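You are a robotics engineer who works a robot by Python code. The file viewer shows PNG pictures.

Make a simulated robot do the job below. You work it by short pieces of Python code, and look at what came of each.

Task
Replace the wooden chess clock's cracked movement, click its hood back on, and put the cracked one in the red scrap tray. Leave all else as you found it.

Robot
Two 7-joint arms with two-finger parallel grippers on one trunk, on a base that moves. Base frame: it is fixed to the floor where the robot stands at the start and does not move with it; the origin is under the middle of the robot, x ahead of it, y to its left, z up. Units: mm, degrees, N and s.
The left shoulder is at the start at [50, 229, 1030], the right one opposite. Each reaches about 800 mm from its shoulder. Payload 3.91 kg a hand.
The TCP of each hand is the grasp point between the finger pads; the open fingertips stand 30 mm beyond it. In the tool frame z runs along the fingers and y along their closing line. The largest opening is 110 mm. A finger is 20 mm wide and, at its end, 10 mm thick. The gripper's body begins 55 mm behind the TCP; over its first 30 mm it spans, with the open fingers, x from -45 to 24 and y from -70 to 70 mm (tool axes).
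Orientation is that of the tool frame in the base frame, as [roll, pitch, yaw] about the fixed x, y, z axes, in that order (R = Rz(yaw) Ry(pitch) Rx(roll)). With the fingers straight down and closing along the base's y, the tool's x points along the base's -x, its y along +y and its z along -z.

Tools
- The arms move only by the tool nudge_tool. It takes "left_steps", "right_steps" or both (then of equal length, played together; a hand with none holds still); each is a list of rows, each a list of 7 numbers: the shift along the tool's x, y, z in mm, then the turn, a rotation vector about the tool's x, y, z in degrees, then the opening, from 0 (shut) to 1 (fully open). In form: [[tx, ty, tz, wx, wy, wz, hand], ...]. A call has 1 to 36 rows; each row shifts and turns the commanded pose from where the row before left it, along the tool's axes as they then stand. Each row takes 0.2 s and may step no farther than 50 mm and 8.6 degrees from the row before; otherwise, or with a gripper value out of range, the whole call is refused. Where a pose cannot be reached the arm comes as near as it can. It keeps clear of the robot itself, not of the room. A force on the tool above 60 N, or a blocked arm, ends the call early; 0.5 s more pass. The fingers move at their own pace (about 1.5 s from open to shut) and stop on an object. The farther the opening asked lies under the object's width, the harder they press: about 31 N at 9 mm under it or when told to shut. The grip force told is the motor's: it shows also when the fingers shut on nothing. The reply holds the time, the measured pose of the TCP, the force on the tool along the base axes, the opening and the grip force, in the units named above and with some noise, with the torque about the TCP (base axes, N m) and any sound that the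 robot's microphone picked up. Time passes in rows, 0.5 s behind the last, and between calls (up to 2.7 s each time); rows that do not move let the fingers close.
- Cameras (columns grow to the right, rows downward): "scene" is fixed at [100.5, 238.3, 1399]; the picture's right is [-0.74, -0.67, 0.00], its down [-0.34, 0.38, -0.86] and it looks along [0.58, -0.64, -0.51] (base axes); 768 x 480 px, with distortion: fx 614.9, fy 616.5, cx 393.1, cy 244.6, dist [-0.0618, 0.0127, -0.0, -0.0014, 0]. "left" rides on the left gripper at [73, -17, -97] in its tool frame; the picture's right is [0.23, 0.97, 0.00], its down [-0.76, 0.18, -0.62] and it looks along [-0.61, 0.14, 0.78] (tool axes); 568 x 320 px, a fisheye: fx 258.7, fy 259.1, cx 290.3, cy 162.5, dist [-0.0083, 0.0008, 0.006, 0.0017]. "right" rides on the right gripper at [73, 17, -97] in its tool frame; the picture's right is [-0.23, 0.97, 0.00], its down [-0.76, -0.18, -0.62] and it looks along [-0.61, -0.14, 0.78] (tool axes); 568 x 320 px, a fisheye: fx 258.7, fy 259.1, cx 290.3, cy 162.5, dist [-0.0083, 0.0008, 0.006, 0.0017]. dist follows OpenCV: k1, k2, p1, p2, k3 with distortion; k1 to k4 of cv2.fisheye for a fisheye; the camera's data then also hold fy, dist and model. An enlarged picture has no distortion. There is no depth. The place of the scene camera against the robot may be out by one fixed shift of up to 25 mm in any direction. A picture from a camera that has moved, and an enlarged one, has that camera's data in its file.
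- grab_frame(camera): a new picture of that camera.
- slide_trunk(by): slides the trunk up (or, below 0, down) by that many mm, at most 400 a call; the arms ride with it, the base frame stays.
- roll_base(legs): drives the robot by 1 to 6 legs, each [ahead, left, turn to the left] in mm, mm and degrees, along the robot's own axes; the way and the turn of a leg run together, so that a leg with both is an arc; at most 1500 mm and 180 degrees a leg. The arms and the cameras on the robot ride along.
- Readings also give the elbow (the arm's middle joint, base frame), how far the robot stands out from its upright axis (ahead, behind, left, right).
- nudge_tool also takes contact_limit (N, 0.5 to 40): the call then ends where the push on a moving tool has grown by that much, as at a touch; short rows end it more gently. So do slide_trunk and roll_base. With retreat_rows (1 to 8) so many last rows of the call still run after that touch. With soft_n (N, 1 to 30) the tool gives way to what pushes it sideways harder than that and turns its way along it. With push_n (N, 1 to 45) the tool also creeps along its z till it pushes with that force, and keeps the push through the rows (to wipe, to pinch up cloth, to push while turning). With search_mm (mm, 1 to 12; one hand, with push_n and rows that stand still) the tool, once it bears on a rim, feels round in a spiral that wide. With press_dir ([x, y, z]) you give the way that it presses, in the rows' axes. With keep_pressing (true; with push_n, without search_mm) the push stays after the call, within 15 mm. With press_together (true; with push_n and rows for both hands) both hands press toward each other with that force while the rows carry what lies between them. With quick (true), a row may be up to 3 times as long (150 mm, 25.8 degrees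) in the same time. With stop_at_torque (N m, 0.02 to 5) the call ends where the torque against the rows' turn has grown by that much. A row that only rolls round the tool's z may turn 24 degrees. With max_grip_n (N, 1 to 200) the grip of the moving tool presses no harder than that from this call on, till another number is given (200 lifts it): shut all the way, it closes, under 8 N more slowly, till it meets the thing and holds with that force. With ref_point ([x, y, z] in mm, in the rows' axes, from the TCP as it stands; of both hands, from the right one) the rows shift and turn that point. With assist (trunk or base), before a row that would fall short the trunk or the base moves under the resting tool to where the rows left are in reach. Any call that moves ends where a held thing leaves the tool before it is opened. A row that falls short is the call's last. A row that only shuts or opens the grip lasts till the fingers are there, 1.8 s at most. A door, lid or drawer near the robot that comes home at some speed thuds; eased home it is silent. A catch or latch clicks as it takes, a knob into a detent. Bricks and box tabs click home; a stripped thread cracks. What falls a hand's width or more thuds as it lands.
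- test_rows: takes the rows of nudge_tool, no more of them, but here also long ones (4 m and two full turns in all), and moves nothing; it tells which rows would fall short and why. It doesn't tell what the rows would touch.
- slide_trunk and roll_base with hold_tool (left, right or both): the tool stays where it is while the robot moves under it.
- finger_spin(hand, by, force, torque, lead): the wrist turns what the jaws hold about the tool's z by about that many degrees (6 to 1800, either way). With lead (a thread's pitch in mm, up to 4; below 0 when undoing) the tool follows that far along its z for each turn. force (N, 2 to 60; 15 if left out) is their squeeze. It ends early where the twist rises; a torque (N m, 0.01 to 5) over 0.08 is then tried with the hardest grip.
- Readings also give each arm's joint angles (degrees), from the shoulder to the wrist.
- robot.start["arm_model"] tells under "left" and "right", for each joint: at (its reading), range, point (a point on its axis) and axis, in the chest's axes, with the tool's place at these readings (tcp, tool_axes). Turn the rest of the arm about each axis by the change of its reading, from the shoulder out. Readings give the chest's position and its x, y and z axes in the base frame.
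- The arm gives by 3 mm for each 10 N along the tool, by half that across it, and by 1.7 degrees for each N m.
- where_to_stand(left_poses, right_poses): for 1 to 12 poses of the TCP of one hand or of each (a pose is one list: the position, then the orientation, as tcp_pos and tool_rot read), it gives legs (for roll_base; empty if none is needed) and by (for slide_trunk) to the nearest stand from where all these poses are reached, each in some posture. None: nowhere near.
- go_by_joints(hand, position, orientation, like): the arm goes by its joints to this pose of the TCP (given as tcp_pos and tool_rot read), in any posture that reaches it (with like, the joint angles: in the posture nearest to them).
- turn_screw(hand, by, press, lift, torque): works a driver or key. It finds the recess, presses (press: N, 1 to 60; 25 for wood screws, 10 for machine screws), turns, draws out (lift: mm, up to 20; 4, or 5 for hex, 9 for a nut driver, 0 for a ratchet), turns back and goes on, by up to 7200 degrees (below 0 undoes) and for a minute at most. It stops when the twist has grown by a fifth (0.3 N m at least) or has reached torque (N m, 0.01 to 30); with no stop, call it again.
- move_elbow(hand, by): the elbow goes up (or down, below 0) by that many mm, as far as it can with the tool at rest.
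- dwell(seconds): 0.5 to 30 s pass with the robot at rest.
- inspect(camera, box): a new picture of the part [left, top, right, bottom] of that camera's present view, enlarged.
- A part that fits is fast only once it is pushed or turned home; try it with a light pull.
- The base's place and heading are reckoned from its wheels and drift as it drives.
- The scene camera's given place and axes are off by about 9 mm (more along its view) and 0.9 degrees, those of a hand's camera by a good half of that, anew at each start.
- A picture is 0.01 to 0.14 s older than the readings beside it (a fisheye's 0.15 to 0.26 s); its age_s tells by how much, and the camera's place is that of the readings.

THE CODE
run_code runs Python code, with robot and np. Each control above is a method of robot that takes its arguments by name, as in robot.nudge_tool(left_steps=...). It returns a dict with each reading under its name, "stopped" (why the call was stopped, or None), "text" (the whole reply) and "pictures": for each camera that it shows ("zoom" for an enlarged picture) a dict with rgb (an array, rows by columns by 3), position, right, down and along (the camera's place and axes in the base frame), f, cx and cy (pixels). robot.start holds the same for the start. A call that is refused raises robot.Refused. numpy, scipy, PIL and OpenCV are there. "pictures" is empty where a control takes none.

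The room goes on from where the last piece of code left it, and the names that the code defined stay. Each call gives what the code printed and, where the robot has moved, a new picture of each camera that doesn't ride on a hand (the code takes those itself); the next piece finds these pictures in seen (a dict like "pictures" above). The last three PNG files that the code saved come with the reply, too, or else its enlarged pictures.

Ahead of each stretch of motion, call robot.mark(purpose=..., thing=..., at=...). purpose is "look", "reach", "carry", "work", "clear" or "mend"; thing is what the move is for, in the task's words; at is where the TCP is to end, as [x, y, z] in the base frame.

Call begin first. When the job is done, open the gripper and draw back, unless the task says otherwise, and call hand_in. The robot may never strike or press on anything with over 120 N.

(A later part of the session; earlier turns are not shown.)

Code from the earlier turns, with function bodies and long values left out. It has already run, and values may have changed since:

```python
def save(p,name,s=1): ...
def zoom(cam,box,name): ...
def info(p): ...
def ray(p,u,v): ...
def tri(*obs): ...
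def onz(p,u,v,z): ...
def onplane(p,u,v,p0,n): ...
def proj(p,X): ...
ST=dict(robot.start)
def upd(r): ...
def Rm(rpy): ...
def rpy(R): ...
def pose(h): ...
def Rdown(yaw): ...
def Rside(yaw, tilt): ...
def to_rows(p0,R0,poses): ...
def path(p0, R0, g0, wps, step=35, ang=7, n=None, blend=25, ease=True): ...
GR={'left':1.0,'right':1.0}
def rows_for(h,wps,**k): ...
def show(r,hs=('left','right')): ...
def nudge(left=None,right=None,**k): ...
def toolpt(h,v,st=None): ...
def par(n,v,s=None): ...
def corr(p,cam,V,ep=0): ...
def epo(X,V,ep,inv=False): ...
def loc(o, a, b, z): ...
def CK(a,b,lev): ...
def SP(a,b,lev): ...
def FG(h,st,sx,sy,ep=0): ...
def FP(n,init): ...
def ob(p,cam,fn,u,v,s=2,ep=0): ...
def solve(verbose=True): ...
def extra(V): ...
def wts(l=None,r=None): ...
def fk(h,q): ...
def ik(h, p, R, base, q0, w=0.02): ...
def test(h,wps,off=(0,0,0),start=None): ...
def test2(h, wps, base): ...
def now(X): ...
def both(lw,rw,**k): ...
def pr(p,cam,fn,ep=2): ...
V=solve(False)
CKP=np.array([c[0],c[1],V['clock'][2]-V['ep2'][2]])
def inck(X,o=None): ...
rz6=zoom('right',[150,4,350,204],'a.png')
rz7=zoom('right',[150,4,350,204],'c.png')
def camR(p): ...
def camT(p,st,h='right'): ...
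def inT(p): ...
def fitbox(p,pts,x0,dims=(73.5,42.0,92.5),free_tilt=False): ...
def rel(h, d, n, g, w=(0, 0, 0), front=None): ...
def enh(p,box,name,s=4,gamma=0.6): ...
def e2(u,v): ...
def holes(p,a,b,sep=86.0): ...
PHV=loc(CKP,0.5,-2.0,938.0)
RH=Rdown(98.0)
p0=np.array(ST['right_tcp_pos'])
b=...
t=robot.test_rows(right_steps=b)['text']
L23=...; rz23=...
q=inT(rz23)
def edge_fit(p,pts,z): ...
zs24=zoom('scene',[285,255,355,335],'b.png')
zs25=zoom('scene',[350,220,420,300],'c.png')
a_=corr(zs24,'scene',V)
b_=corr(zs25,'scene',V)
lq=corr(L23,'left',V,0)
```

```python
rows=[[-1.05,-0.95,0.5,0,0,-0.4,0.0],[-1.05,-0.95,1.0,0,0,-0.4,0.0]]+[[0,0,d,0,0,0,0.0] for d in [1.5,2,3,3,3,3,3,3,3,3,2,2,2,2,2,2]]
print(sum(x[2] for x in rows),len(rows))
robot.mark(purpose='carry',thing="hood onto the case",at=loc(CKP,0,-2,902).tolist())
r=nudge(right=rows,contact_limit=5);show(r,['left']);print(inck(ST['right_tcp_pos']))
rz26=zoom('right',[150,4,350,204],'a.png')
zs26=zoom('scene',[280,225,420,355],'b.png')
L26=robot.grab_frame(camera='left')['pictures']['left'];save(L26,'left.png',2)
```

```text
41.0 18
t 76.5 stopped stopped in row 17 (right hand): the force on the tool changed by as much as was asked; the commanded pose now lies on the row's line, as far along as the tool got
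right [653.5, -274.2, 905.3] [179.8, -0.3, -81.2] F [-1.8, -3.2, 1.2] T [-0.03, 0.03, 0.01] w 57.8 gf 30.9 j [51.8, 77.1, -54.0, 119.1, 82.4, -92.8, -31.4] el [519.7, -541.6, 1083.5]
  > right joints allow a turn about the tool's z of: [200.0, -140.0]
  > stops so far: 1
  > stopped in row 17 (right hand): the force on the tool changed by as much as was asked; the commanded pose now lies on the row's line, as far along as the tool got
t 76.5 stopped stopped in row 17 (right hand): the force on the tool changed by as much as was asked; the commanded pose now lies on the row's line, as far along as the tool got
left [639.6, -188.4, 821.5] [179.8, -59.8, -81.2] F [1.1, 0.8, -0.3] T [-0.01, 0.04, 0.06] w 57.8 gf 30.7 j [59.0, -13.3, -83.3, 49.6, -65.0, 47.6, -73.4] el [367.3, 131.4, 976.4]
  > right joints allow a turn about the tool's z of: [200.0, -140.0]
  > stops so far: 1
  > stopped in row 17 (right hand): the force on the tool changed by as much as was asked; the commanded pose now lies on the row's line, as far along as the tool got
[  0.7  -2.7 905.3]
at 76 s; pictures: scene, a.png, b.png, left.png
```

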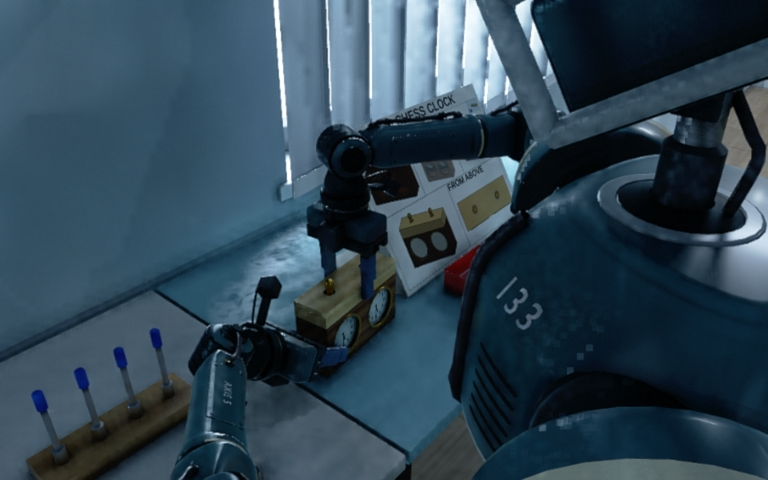

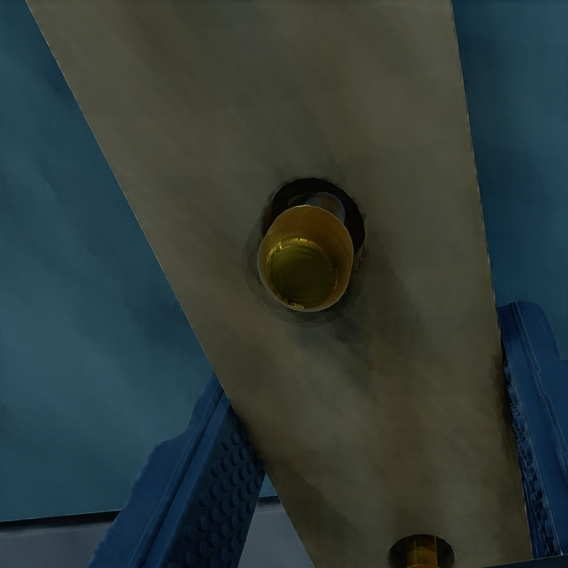

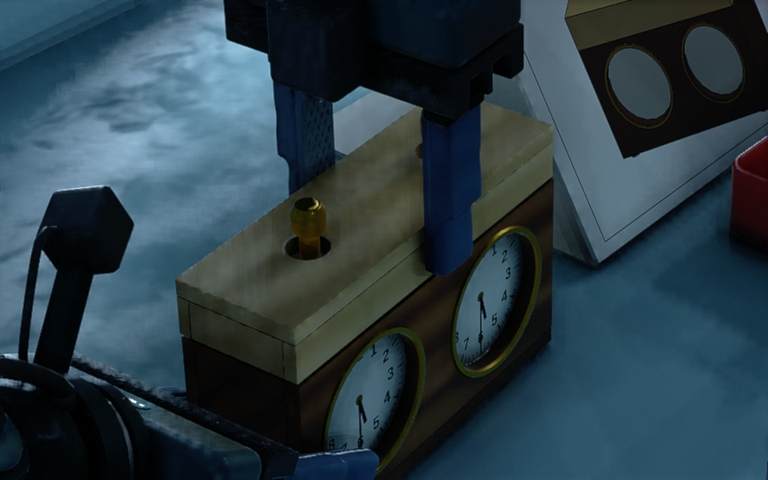

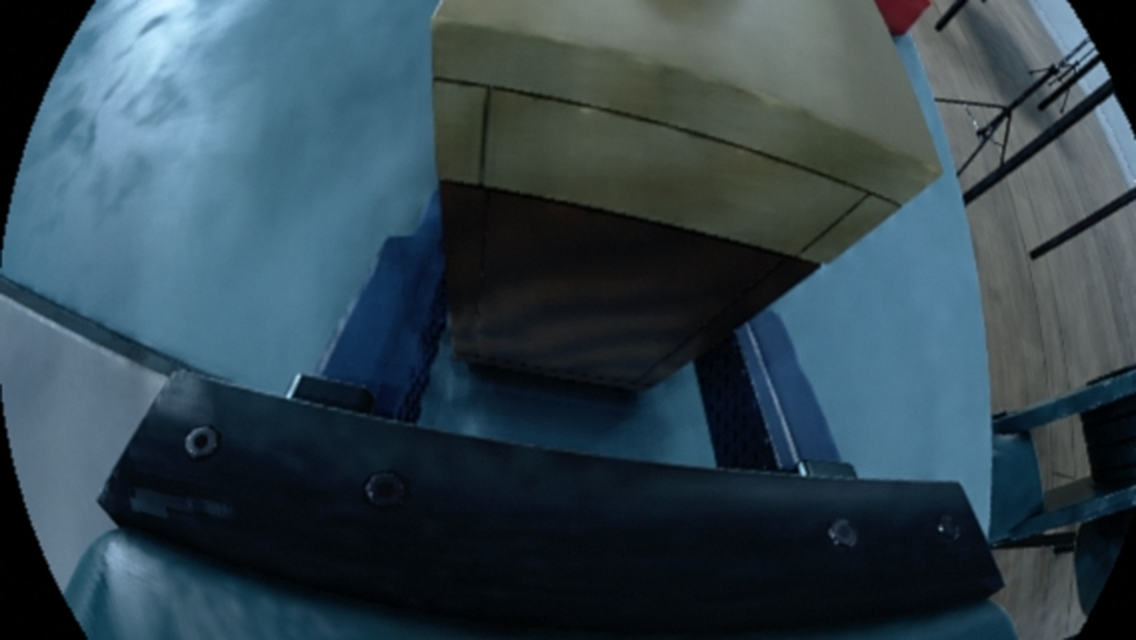

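```python
robot.mark(purpose='work',thing="hood",at=loc(CKP,0.5,-2.5,901.5).tolist())
r=nudge(right=[[0,0,1.2,0,0,0,0.0]]*8+[[0,0,0,0,0,0,0.0]]*2,contact_limit=28);show(r,['left']);print(inck(ST['right_tcp_pos']))
rz27=zoom('right',[150,4,350,204],'a.png')
zs27=zoom('scene',[280,225,420,355],'b.png')
L27=robot.grab_frame(camera='left')['pictures']['left'];save(L27,'left.png',2)
```

```text
t 78.7 stopped None
right [653.9, -274.4, 902.2] [180.0, -0.2, -81.3] F [-2.6, -6.9, 20.0] T [-0.11, 0.13, 0.04] w 57.8 gf 30.8 j [51.4, 77.2, -54.0, 119.1, 82.0, -92.5, -31.4] el [519.7, -541.6, 1083.5]
  > right joints allow a turn about the tool's z of: [200.0, -140.0]
  > heard: snap
  > stops so far: 1
t 78.7 stopped None
left [639.6, -188.4, 821.5] [179.8, -59.8, -81.2] F [3.7, 0.7, 0.5] T [0.04, 0.08, -0.03] w 57.8 gf 30.8 j [58.9, -13.6, -83.2, 49.2, -64.9, 47.8, -73.7] el [369.5, 128.0, 976.6]
  > right joints allow a turn about the tool's z of: [200.0, -140.0]
  > heard: snap
  > stops so far: 1
[  1.   -2.9 902.2]
at 79 s; pictures: scene, a.png, b.png, left.png
```

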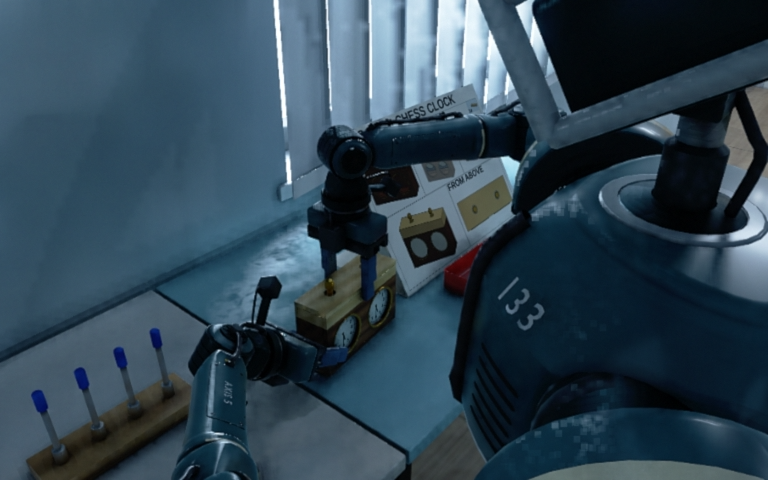

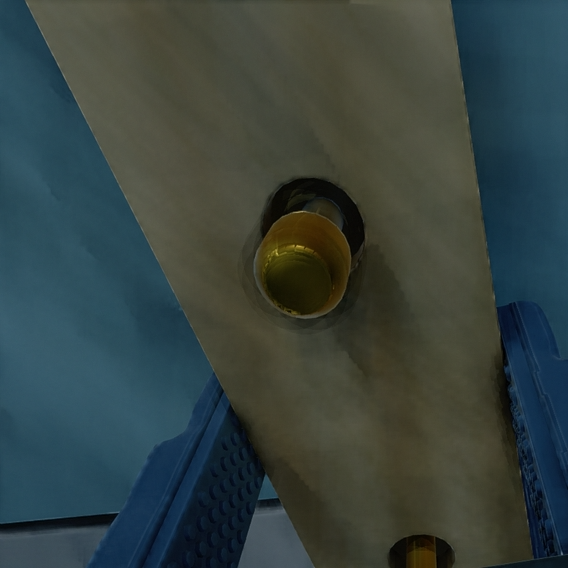

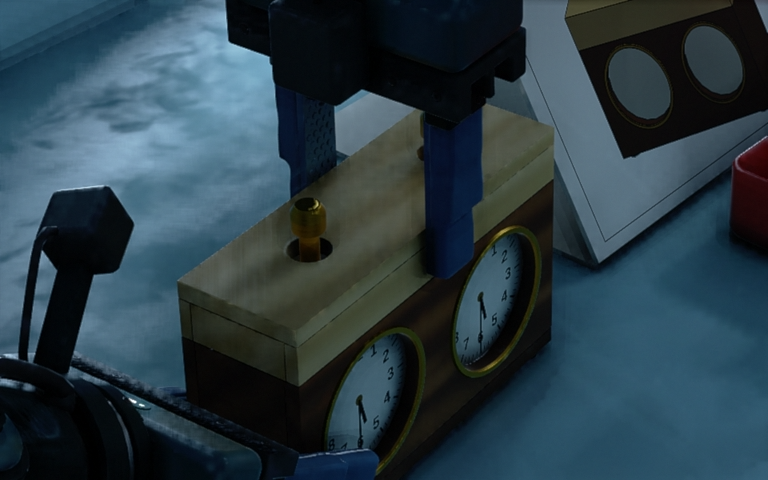

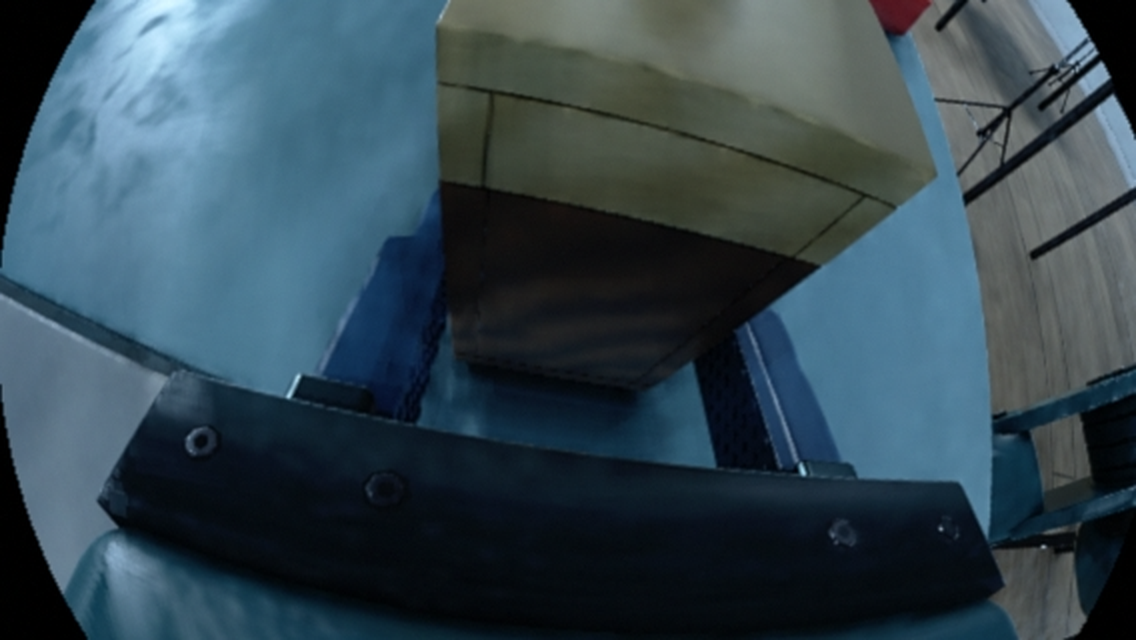

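```python
robot.mark(purpose='work',thing="hood",at=loc(CKP,0.5,-2.5,902.5).tolist())
r=nudge(right=[[0.25,0.1,-2.2,0,0,0,0.0]]*2+[[0.2,0.05,-1.6,0,0,0,0.0],[0,0,-1.2,0,0,0,0.0]]+[[0,0,0,0,0,0,0.0]]*3);show(r,['left']);print(inck(ST['right_tcp_pos']))
zs28=zoom('scene',[280,225,420,355],'b.png')
L28=robot.grab_frame(camera='left')['pictures']['left'];save(L28,'left.png',2)
```

```text
t 80.1 stopped None
right [654.0, -274.4, 902.2] [180.0, -0.2, -81.3] F [-3.2, -2.5, 6.1] T [-0.08, 0.0, -0.02] w 57.8 gf 31.1 j [51.4, 77.2, -54.0, 119.2, 82.0, -92.5, -31.4] el [519.7, -541.6, 1083.5]
  > right joints allow a turn about the tool's z of: [200.0, -140.0]
  > stops so far: 1
t 80.1 stopped None
left [639.6, -188.3, 821.5] [179.7, -59.8, -81.2] F [1.3, 1.3, -0.1] T [-0.02, -0.03, 0.06] w 57.8 gf 30.7 j [59.0, -13.4, -83.3, 49.5, -64.9, 47.6, -73.4] el [366.1, 127.5, 978.5]
  > right joints allow a turn about the tool's z of: [200.0, -140.0]
  > stops so far: 1
[  1.1  -2.9 902.2]
at 80 s; pictures: scene, b.png, left.png
```

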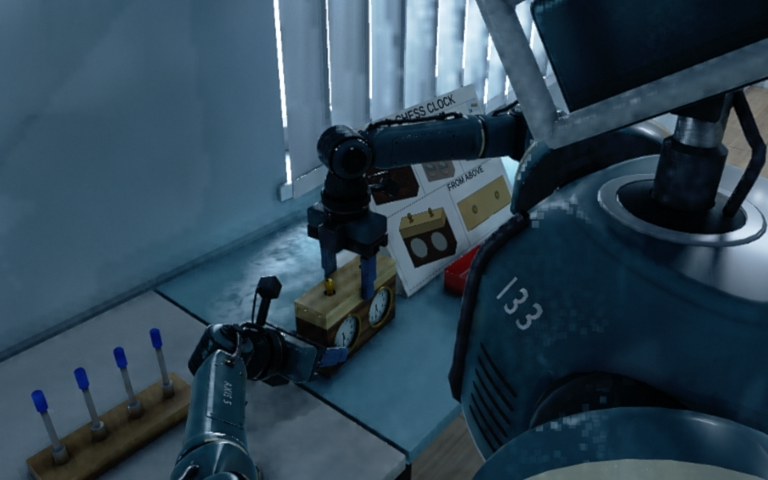

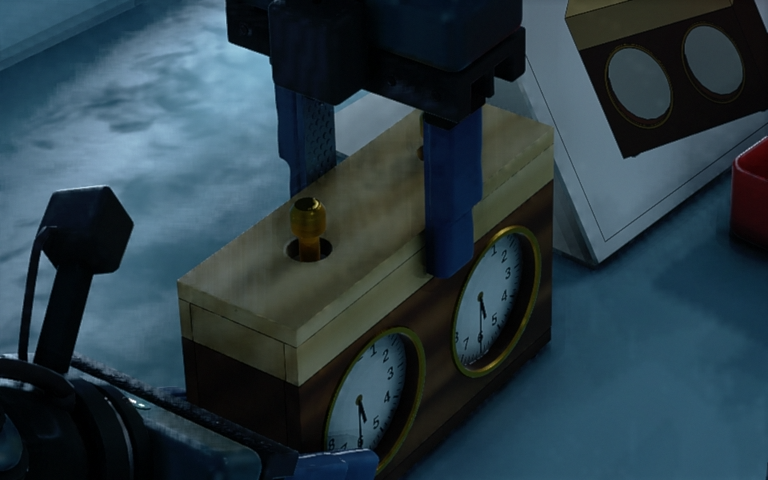

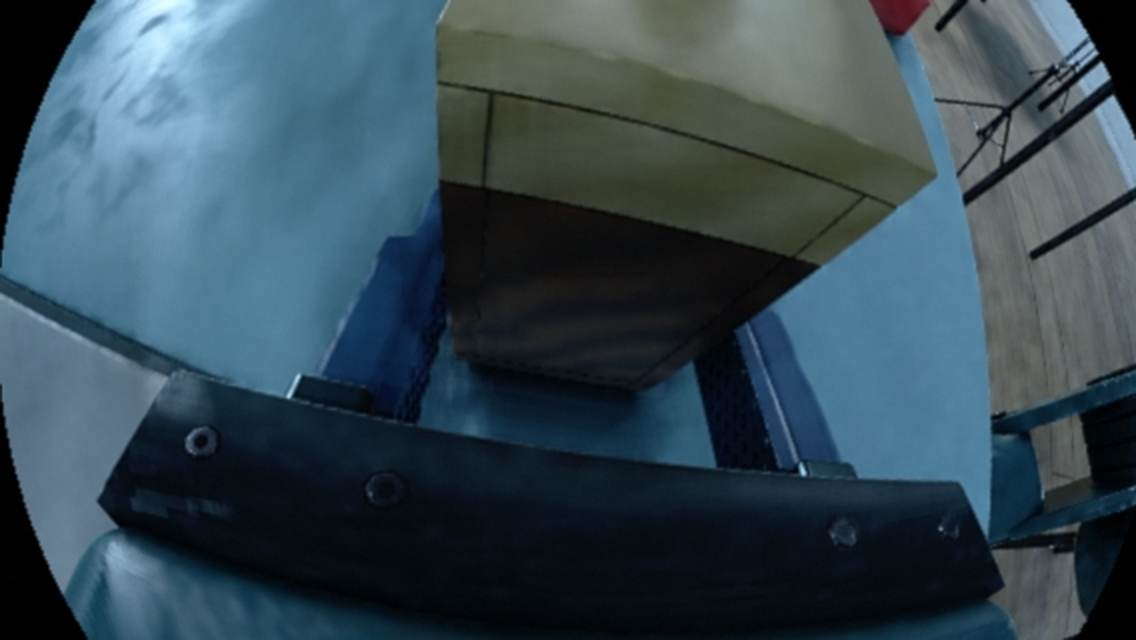

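```python
r=nudge(right=[[0.1,0.2,-1.8,0,0,0,0.0]]*2+[[0,0.1,-1.2,0,0,0,0.0]]+[[0,0,0,0,0,0,0.0]]*3);show(r,['left']);print(inck(ST['right_tcp_pos']))
zs29=zoom('scene',[280,225,420,355],'b.png')
L29=robot.grab_frame(camera='left')['pictures']['left'];save(L29,'left.png',2)
```

```text
t 81.4 stopped None
right [652.6, -273.6, 906.5] [179.9, -0.1, -81.2] F [0.9, 0.0, -1.3] T [-0.04, 0.03, 0.01] w 57.8 gf 30.8 j [51.7, 77.3, -53.7, 119.3, 82.5, -92.9, -31.4] el [522.0, -542.3, 1087.9]
  > right joints allow a turn about the tool's z of: [200.0, -140.0]
  > heard: pop
  > stops so far: 1
t 81.4 stopped None
left [639.6, -188.3, 821.5] [179.7, -59.8, -81.3] F [-0.4, 0.1, -0.7] T [-0.15, -0.18, 0.25] w 57.8 gf 30.4 j [59.0, -13.3, -83.3, 49.6, -64.9, 47.7, -73.5] el [364.4, 129.6, 975.1]
  > right joints allow a turn about the tool's z of: [200.0, -140.0]
  > heard: pop
  > stops so far: 1
[ -0.1  -1.9 906.5]
at 81 s; pictures: scene, b.png, left.png
```

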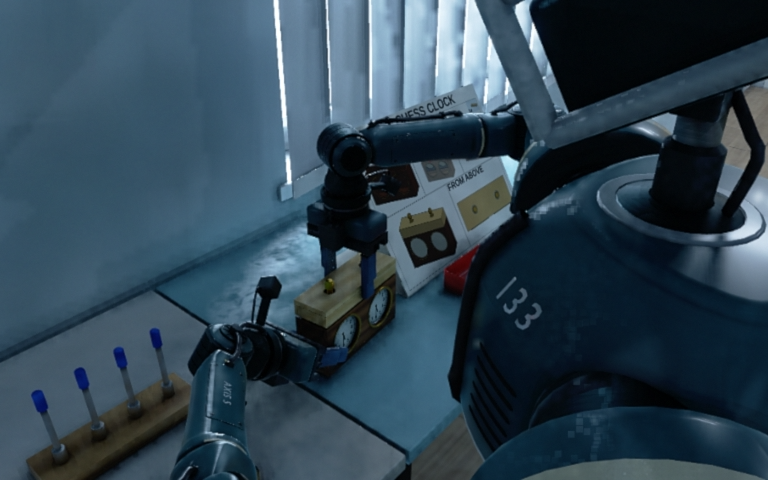

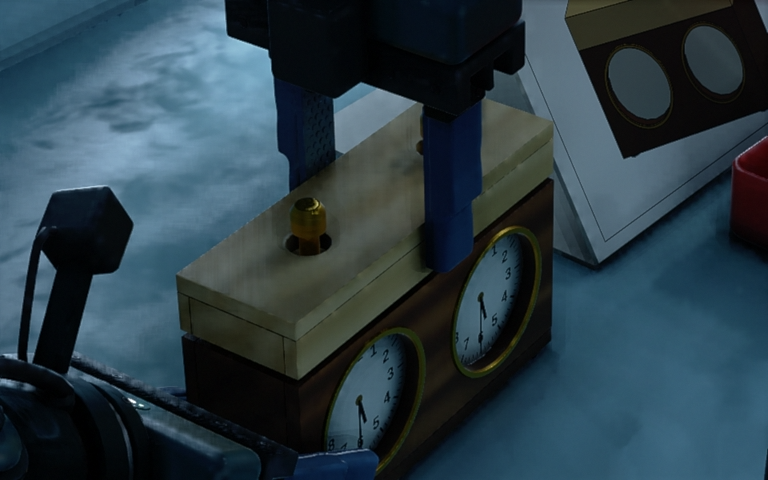

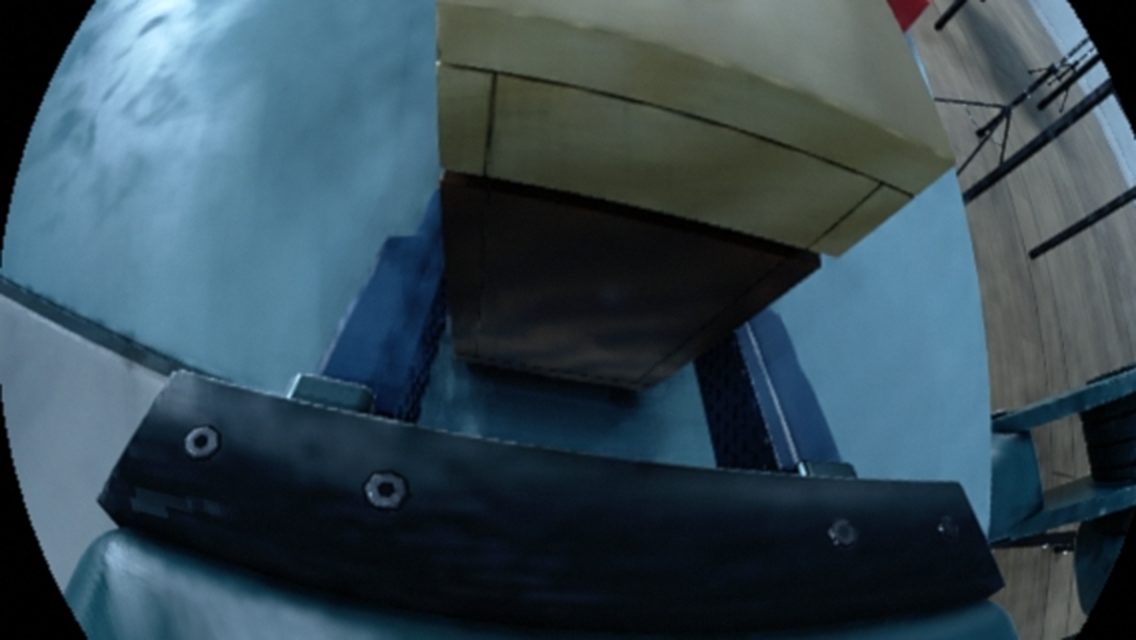

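```python
robot.mark(purpose='mend',thing="hood",at=loc(CKP,0.5,-2.5,902).tolist())
r=nudge(right=[[0,0,-d,0,0,0,0.0] for d in (2.5,4,3.5,1.5)])
rows=[[0,0,d,0,0,0,0.0] for d in [2,3,3,3,2,1.5]+[1.0]*12]
r=nudge(right=rows,contact_limit=20);show(r,['left']);print(inck(ST['right_tcp_pos']))
zs30=zoom('scene',[280,225,420,355],'b.png')
L30=robot.grab_frame(camera='left')['pictures']['left'];save(L30,'left.png',2)
```

```text
t 82.5 stopped None
right [653.2, -273.3, 917.4] [179.9, -0.1, -81.2] F [0.4, 0.7, 0.4] T [0.02, -0.03, 0.03] w 57.8 gf 30.9 j [52.9, 77.3, -52.7, 119.5, 83.8, -94.7, -31.3] el [523.1, -545.5, 1086.7]
  > right joints allow a turn about the tool's z of: [200.0, -140.0]
  > stops so far: 1
t 86.5 stopped stopped in row 17 (right hand): the force on the tool changed by as much as was asked; the commanded pose now lies on the row's line, as far along as the tool got
right [653.2, -274.7, 902.8] [180.0, -0.2, -81.2] F [0.4, -1.9, -1.4] T [-0.04, -0.1, -0.02] w 57.8 gf 31.0 j [51.0, 77.3, -53.5, 119.3, 82.0, -92.5, -31.4] el [519.6, -541.6, 1082.0]
  > right joints allow a turn about the tool's z of: [200.0, -140.0]
  > heard: snap
  > stops so far: 1
  > stopped in row 17 (right hand): the force on the tool changed by as much as was asked; the commanded pose now lies on the row's line, as far along as the tool got
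t 86.5 stopped stopped in row 17 (right hand): the force on the tool changed by as much as was asked; the commanded pose now lies on the row's line, as far along as the tool got
left [639.6, -188.2, 821.5] [179.8, -59.8, -81.3] F [-2.7, 2.0, 1.8] T [-0.01, 0.03, 0.04] w 57.8 gf 30.9 j [59.0, -13.4, -83.2, 49.5, -64.9, 47.7, -73.5] el [364.4, 129.6, 975.1]
  > right joints allow a turn about the tool's z of: [200.0, -140.0]
  > heard: snap
  > stops so far: 1
  > stopped in row 17 (right hand): the force on the tool changed by as much as was asked; the commanded pose now lies on the row's line, as far along as the tool got
[  0.3  -3.1 902.8]
at 86 s; pictures: scene, b.png, left.png
```

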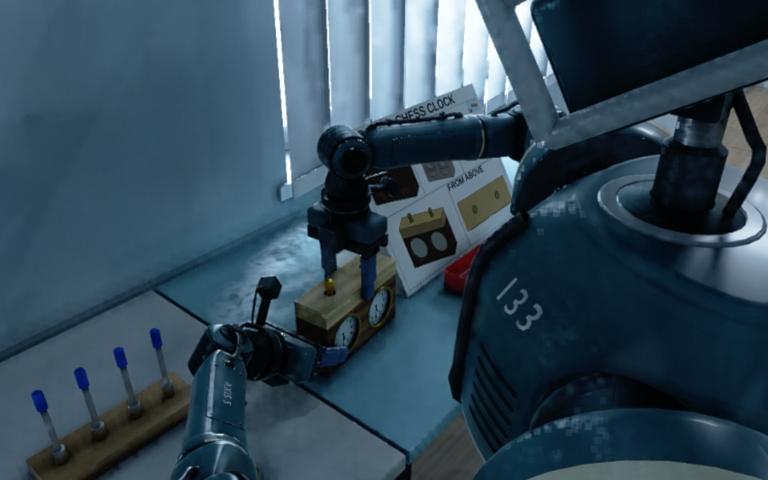

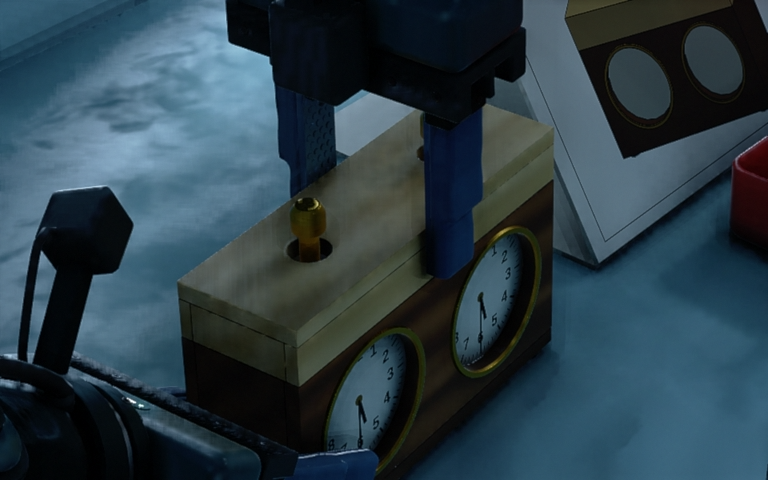

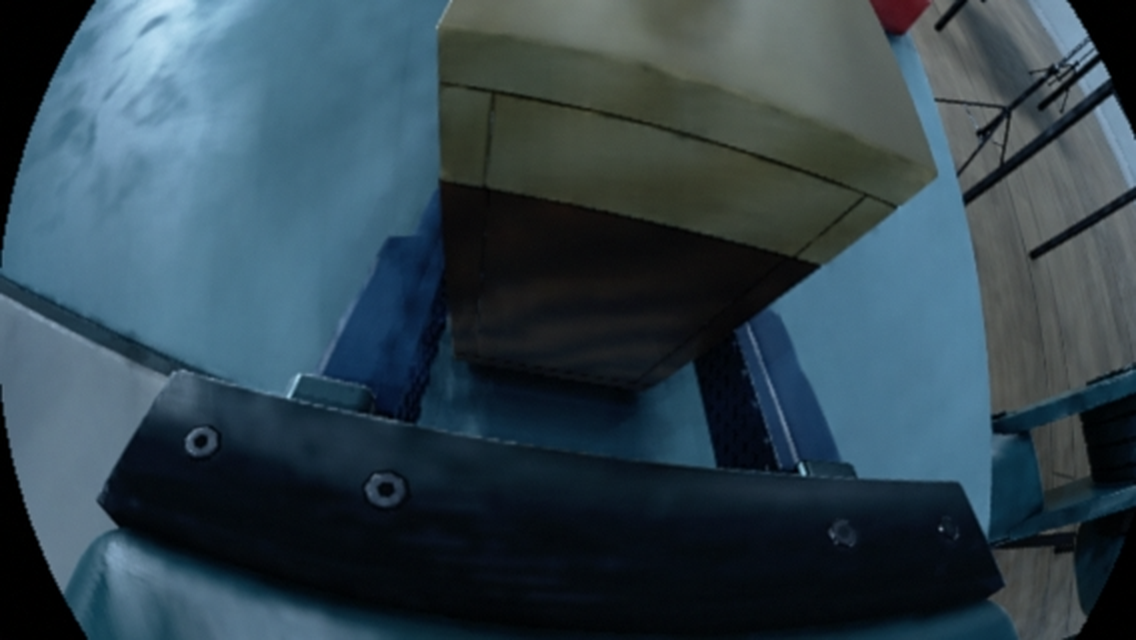

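```python
robot.mark(purpose='work',thing="hood",at=loc(CKP,0.5,-2.5,903).tolist())
r=nudge(right=[[0,0,-0.15,0,0,0,0.0]]*4+[[0,0,0,0,0,0,0.0]]*4,contact_limit=2.8);show(r,['left']);print(inck(ST['right_tcp_pos']))
zs31=zoom('scene',[280,225,420,355],'b.png')
L31=robot.grab_frame(camera='left')['pictures']['left'];save(L31,'left.png',2)
```

```text
t 88.2 stopped None
right [653.5, -274.6, 902.8] [179.9, -0.2, -81.2] F [-0.9, -1.9, -0.5] T [-0.08, 0.04, 0.0] w 57.8 gf 30.9 j [51.1, 77.1, -53.5, 119.1, 82.0, -92.6, -31.5] el [520.6, -542.4, 1081.1]
  > right joints allow a turn about the tool's z of: [200.0, -140.0]
  > stops so far: 1
t 88.2 stopped None
left [639.3, -189.3, 820.8] [179.6, -59.8, -81.1] F [-1.2, 3.1, 3.6] T [-0.09, -0.09, 0.0] w 57.8 gf 30.7 j [59.0, -13.5, -83.2, 49.3, -64.9, 47.8, -73.6] el [367.5, 131.8, 977.3]
  > right joints allow a turn about the tool's z of: [200.0, -140.0]
  > stops so far: 1
[  0.6  -3.1 902.8]
at 88 s; pictures: scene, b.png, left.png
```

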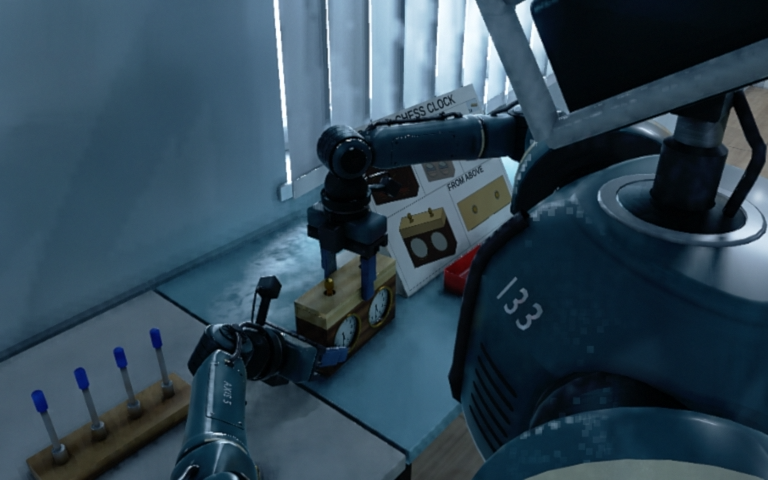

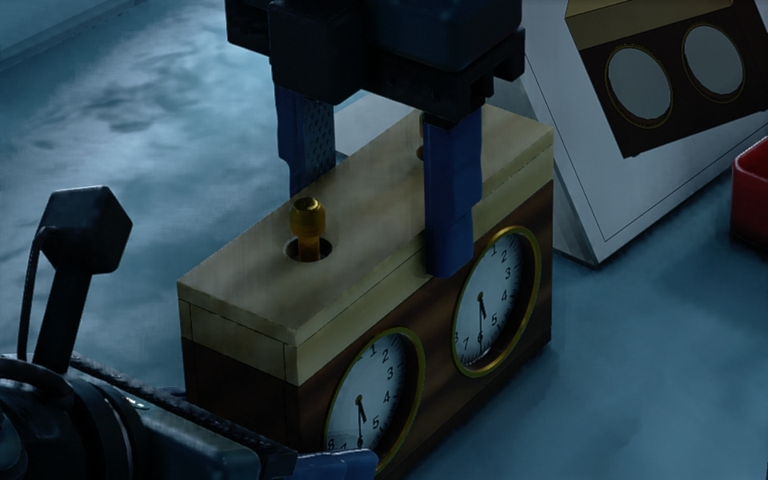

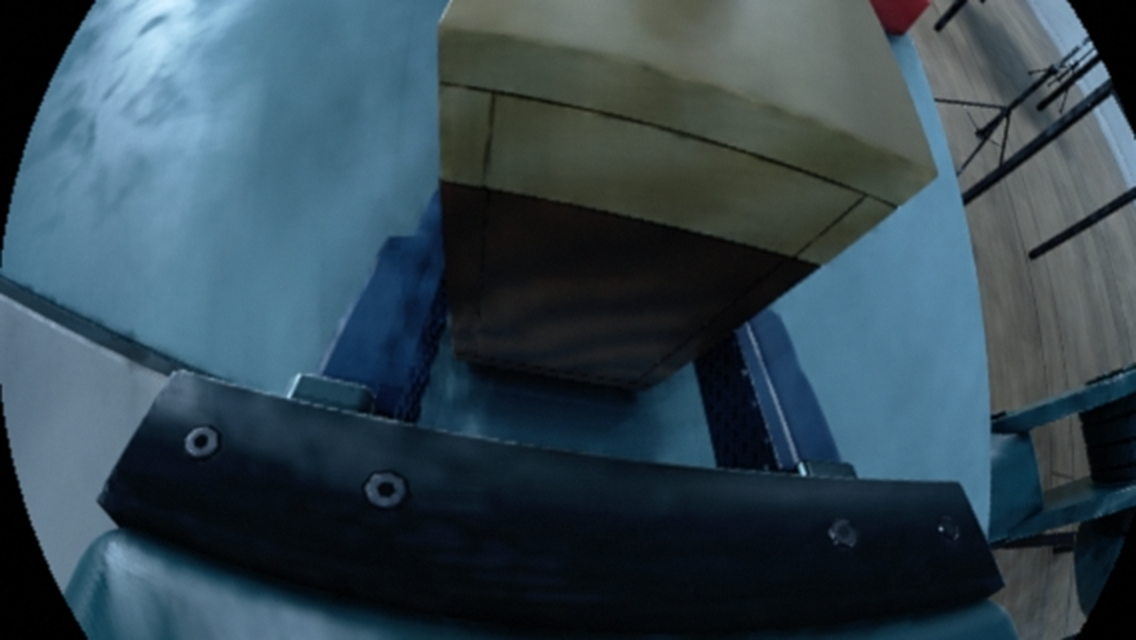

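```python
r=nudge(right=[[0,0,-0.25,0,0,0,0.0]]*12+[[0,0,0,0,0,0,0.0]]*3,contact_limit=3.0);show(r,['left']);print(inck(ST['right_tcp_pos']))
zs32=zoom('scene',[280,225,420,355],'b.png')
L32=robot.grab_frame(camera='left')['pictures']['left'];save(L32,'left.png',2)
```

```text
t 90.6 stopped stopped in row 9 (right hand): the force on the tool changed by as much as was asked; the commanded pose now lies on the row's line, as far along as the tool got
right [653.4, -274.7, 902.8] [180.0, -0.2, -81.2] F [-1.7, 0.3, -1.1] T [-0.06, -0.04, 0.01] w 57.8 gf 31.3 j [51.0, 77.2, -53.5, 119.3, 82.0, -92.6, -31.4] el [520.6, -542.4, 1081.1]
  > right joints allow a turn about the tool's z of: [200.0, -140.0]
  > stops so far: 1
  > stopped in row 9 (right hand): the force on the tool changed by as much as was asked; the commanded pose now lies on the row's line, as far along as the tool got
t 90.6 stopped stopped in row 9 (right hand): the force on the tool changed by as much as was asked; the commanded pose now lies on the row's line, as far along as the tool got
left [639.3, -189.3, 820.8] [179.7, -59.8, -81.2] F [0.1, -0.3, 0.4] T [-0.06, -0.05, 0.01] w 57.8 gf 31.2 j [59.0, -13.4, -83.2, 49.5, -64.9, 47.7, -73.5] el [367.5, 131.8, 977.3]
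  > right joints allow a turn about the tool's z of: [200.0, -140.0]
  > stops so far: 1
  > stopped in row 9 (right hand): the force on the tool changed by as much as was asked; the commanded pose now lies on the row's line, as far along as the tool got
[  0.5  -3.1 902.8]
at 91 s; pictures: scene, b.png, left.png
```

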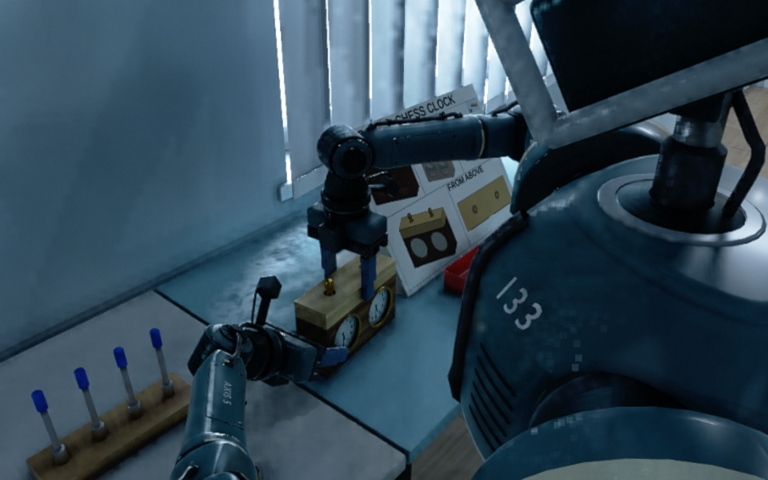

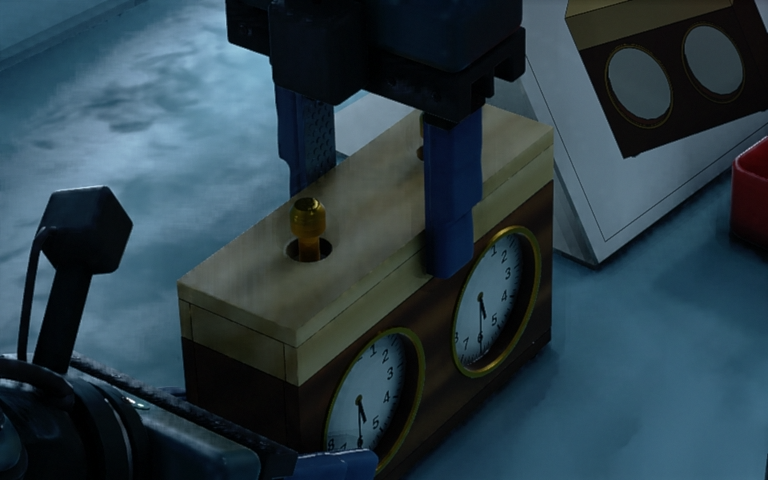

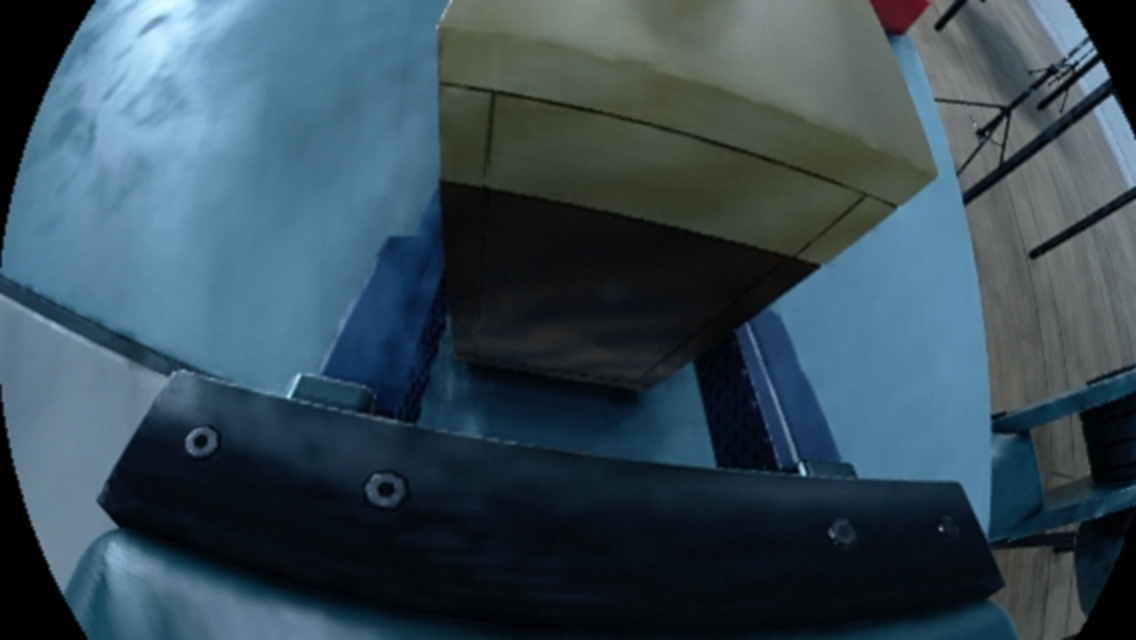

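```python
pl,Rl_=pose('left');pr_,Rr_=pose('right');zl=Rl_.apply([0,0,1])
GR['left']=0.8;GR['right']=0.75
a,b=both([(pl-60*zl,Rl_,0.85),(pl-125*zl+[0,0,30],Rl_,1.0)],[(pr_+[0,0,70],Rr_,0.8),([530,-425,1030],Rdown(25),1.0)],step=28)
t=robot.test_rows(left_steps=a,right_steps=b)['text'];print(len(a),t)
if t.startswith('every'):
    robot.mark(purpose='clear',thing="chess clock",at=[530,-425,1030])
    r=nudge(left=[[0,0,0,0,0,0,0.8]],right=[[0,0,0,0,0,0,0.75]])
    if ST['left_grip_width']>75 and ST['right_grip_width']>70:
        r=nudge(left=a,right=b)
        Rf=robot.grab_frame(camera='right')['pictures']['right'];save(Rf,'right.png',2)
        ckf=zoom('scene',[250,240,450,380],'a.png')
        Lf=robot.grab_frame(camera='left')['pictures']['left'];save(Lf,'left.png',2)
```

```text
16 every row is in reach
t 91.3 stopped None
left [639.2, -189.5, 820.9] [179.7, -59.8, -81.3] F [-0.3, -0.2, -0.9] T [-0.02, 0.0, -0.04] w 87.9 gf 0.1 j [59.0, -13.4, -83.2, 49.6, -64.9, 47.7, -73.5] el [367.5, 131.8, 977.3]
right [653.8, -272.4, 903.4] [180.0, -0.2, -81.2] F [0.0, -0.6, 0.4] T [-0.02, 0.0, 0.0] w 82.5 gf 0.1 j [51.1, 77.0, -53.5, 119.1, 81.9, -92.7, -31.4] el [520.4, -542.9, 1081.8]
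  > left joints allow a turn about the tool's z of: [100.0, -280.0]
  > right joints allow a turn about the tool's z of: [200.0, -140.0]
  > stops so far: 1
t 94.9 stopped None
left [624.9, -81.6, 913.6] [179.1, -60.0, -80.3] F [-0.1, 0.2, -0.2] T [0.01, -0.01, 0.04] w 109.1 gf 0.1 j [68.0, 6.5, -79.2, 72.5, -62.5, 53.4, -62.9] el [346.7, 242.0, 1012.9]
right [527.9, -422.5, 1030.0] [-180.0, 0.3, -155.0] F [-0.2, 0.6, -0.1] T [-0.02, -0.04, -0.01] w 107.7 gf 0.0 j [64.4, 129.0, -52.9, 137.5, 112.7, -88.9, 16.7] el [291.7, -611.8, 1218.5]
  > left joints allow a turn about the tool's z of: [110.0, -290.0]
  > right joints allow a turn about the tool's z of: [170.0, -190.0]
  > stops so far: 1
at 95 s; pictures: scene, right.png, a.png, left.png
```

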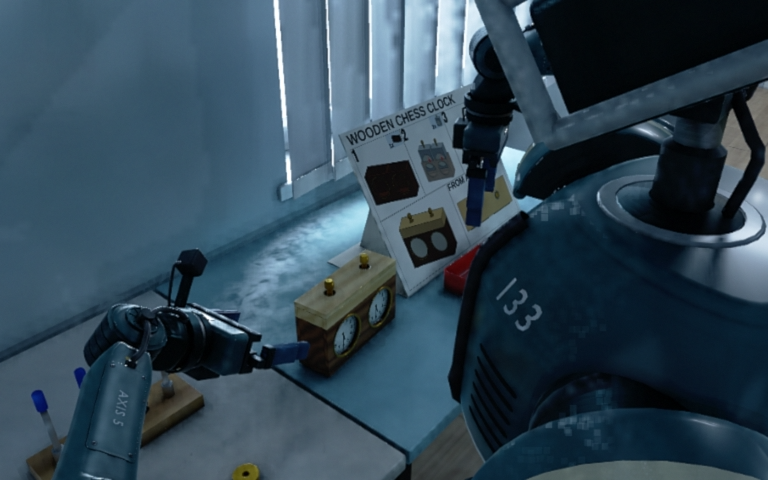

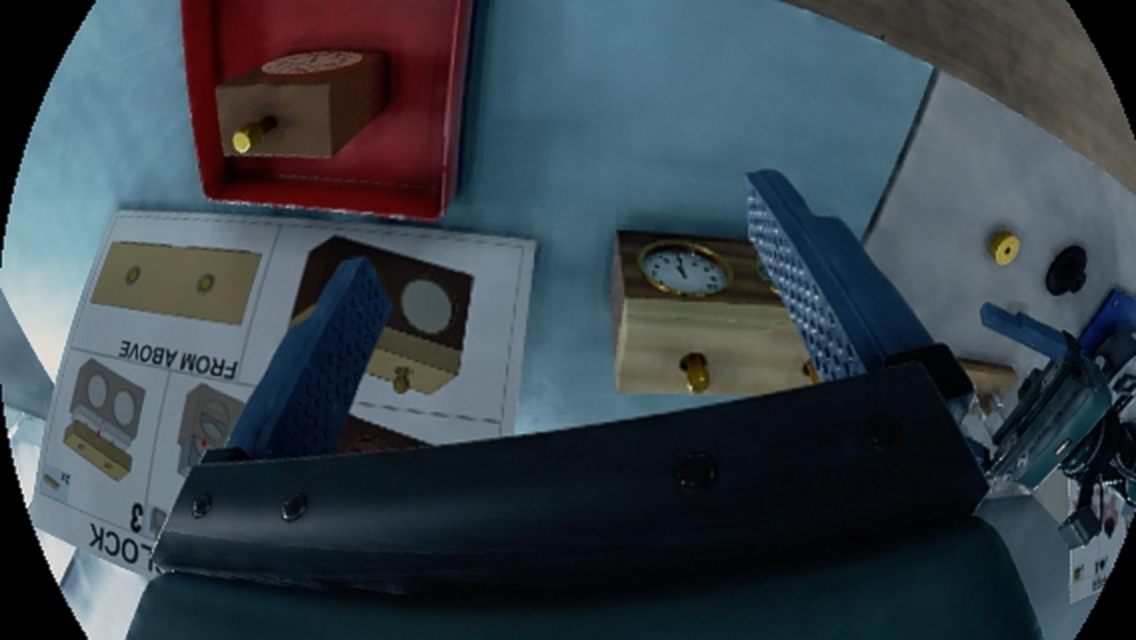

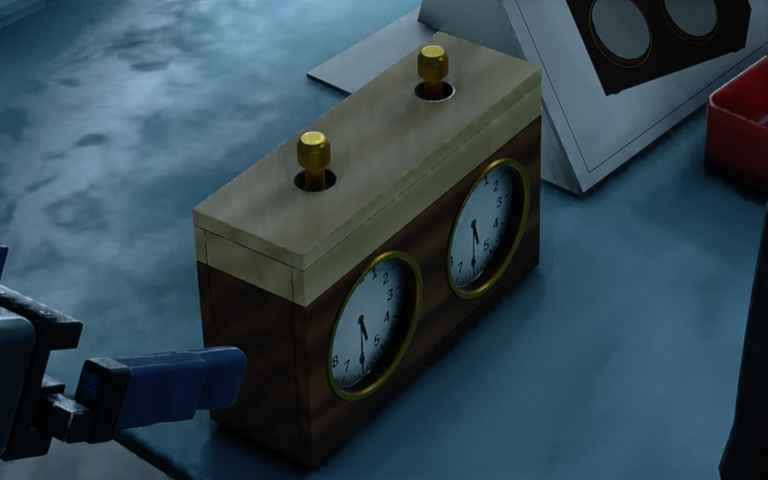

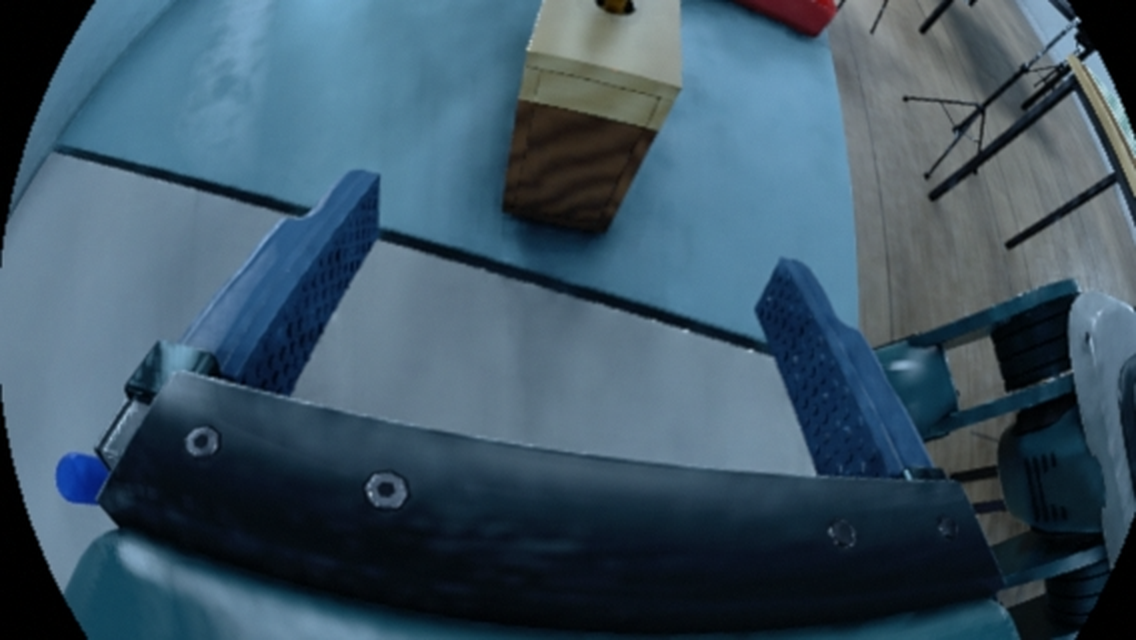

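Request:
hand_in()

```text
Handed in.
```

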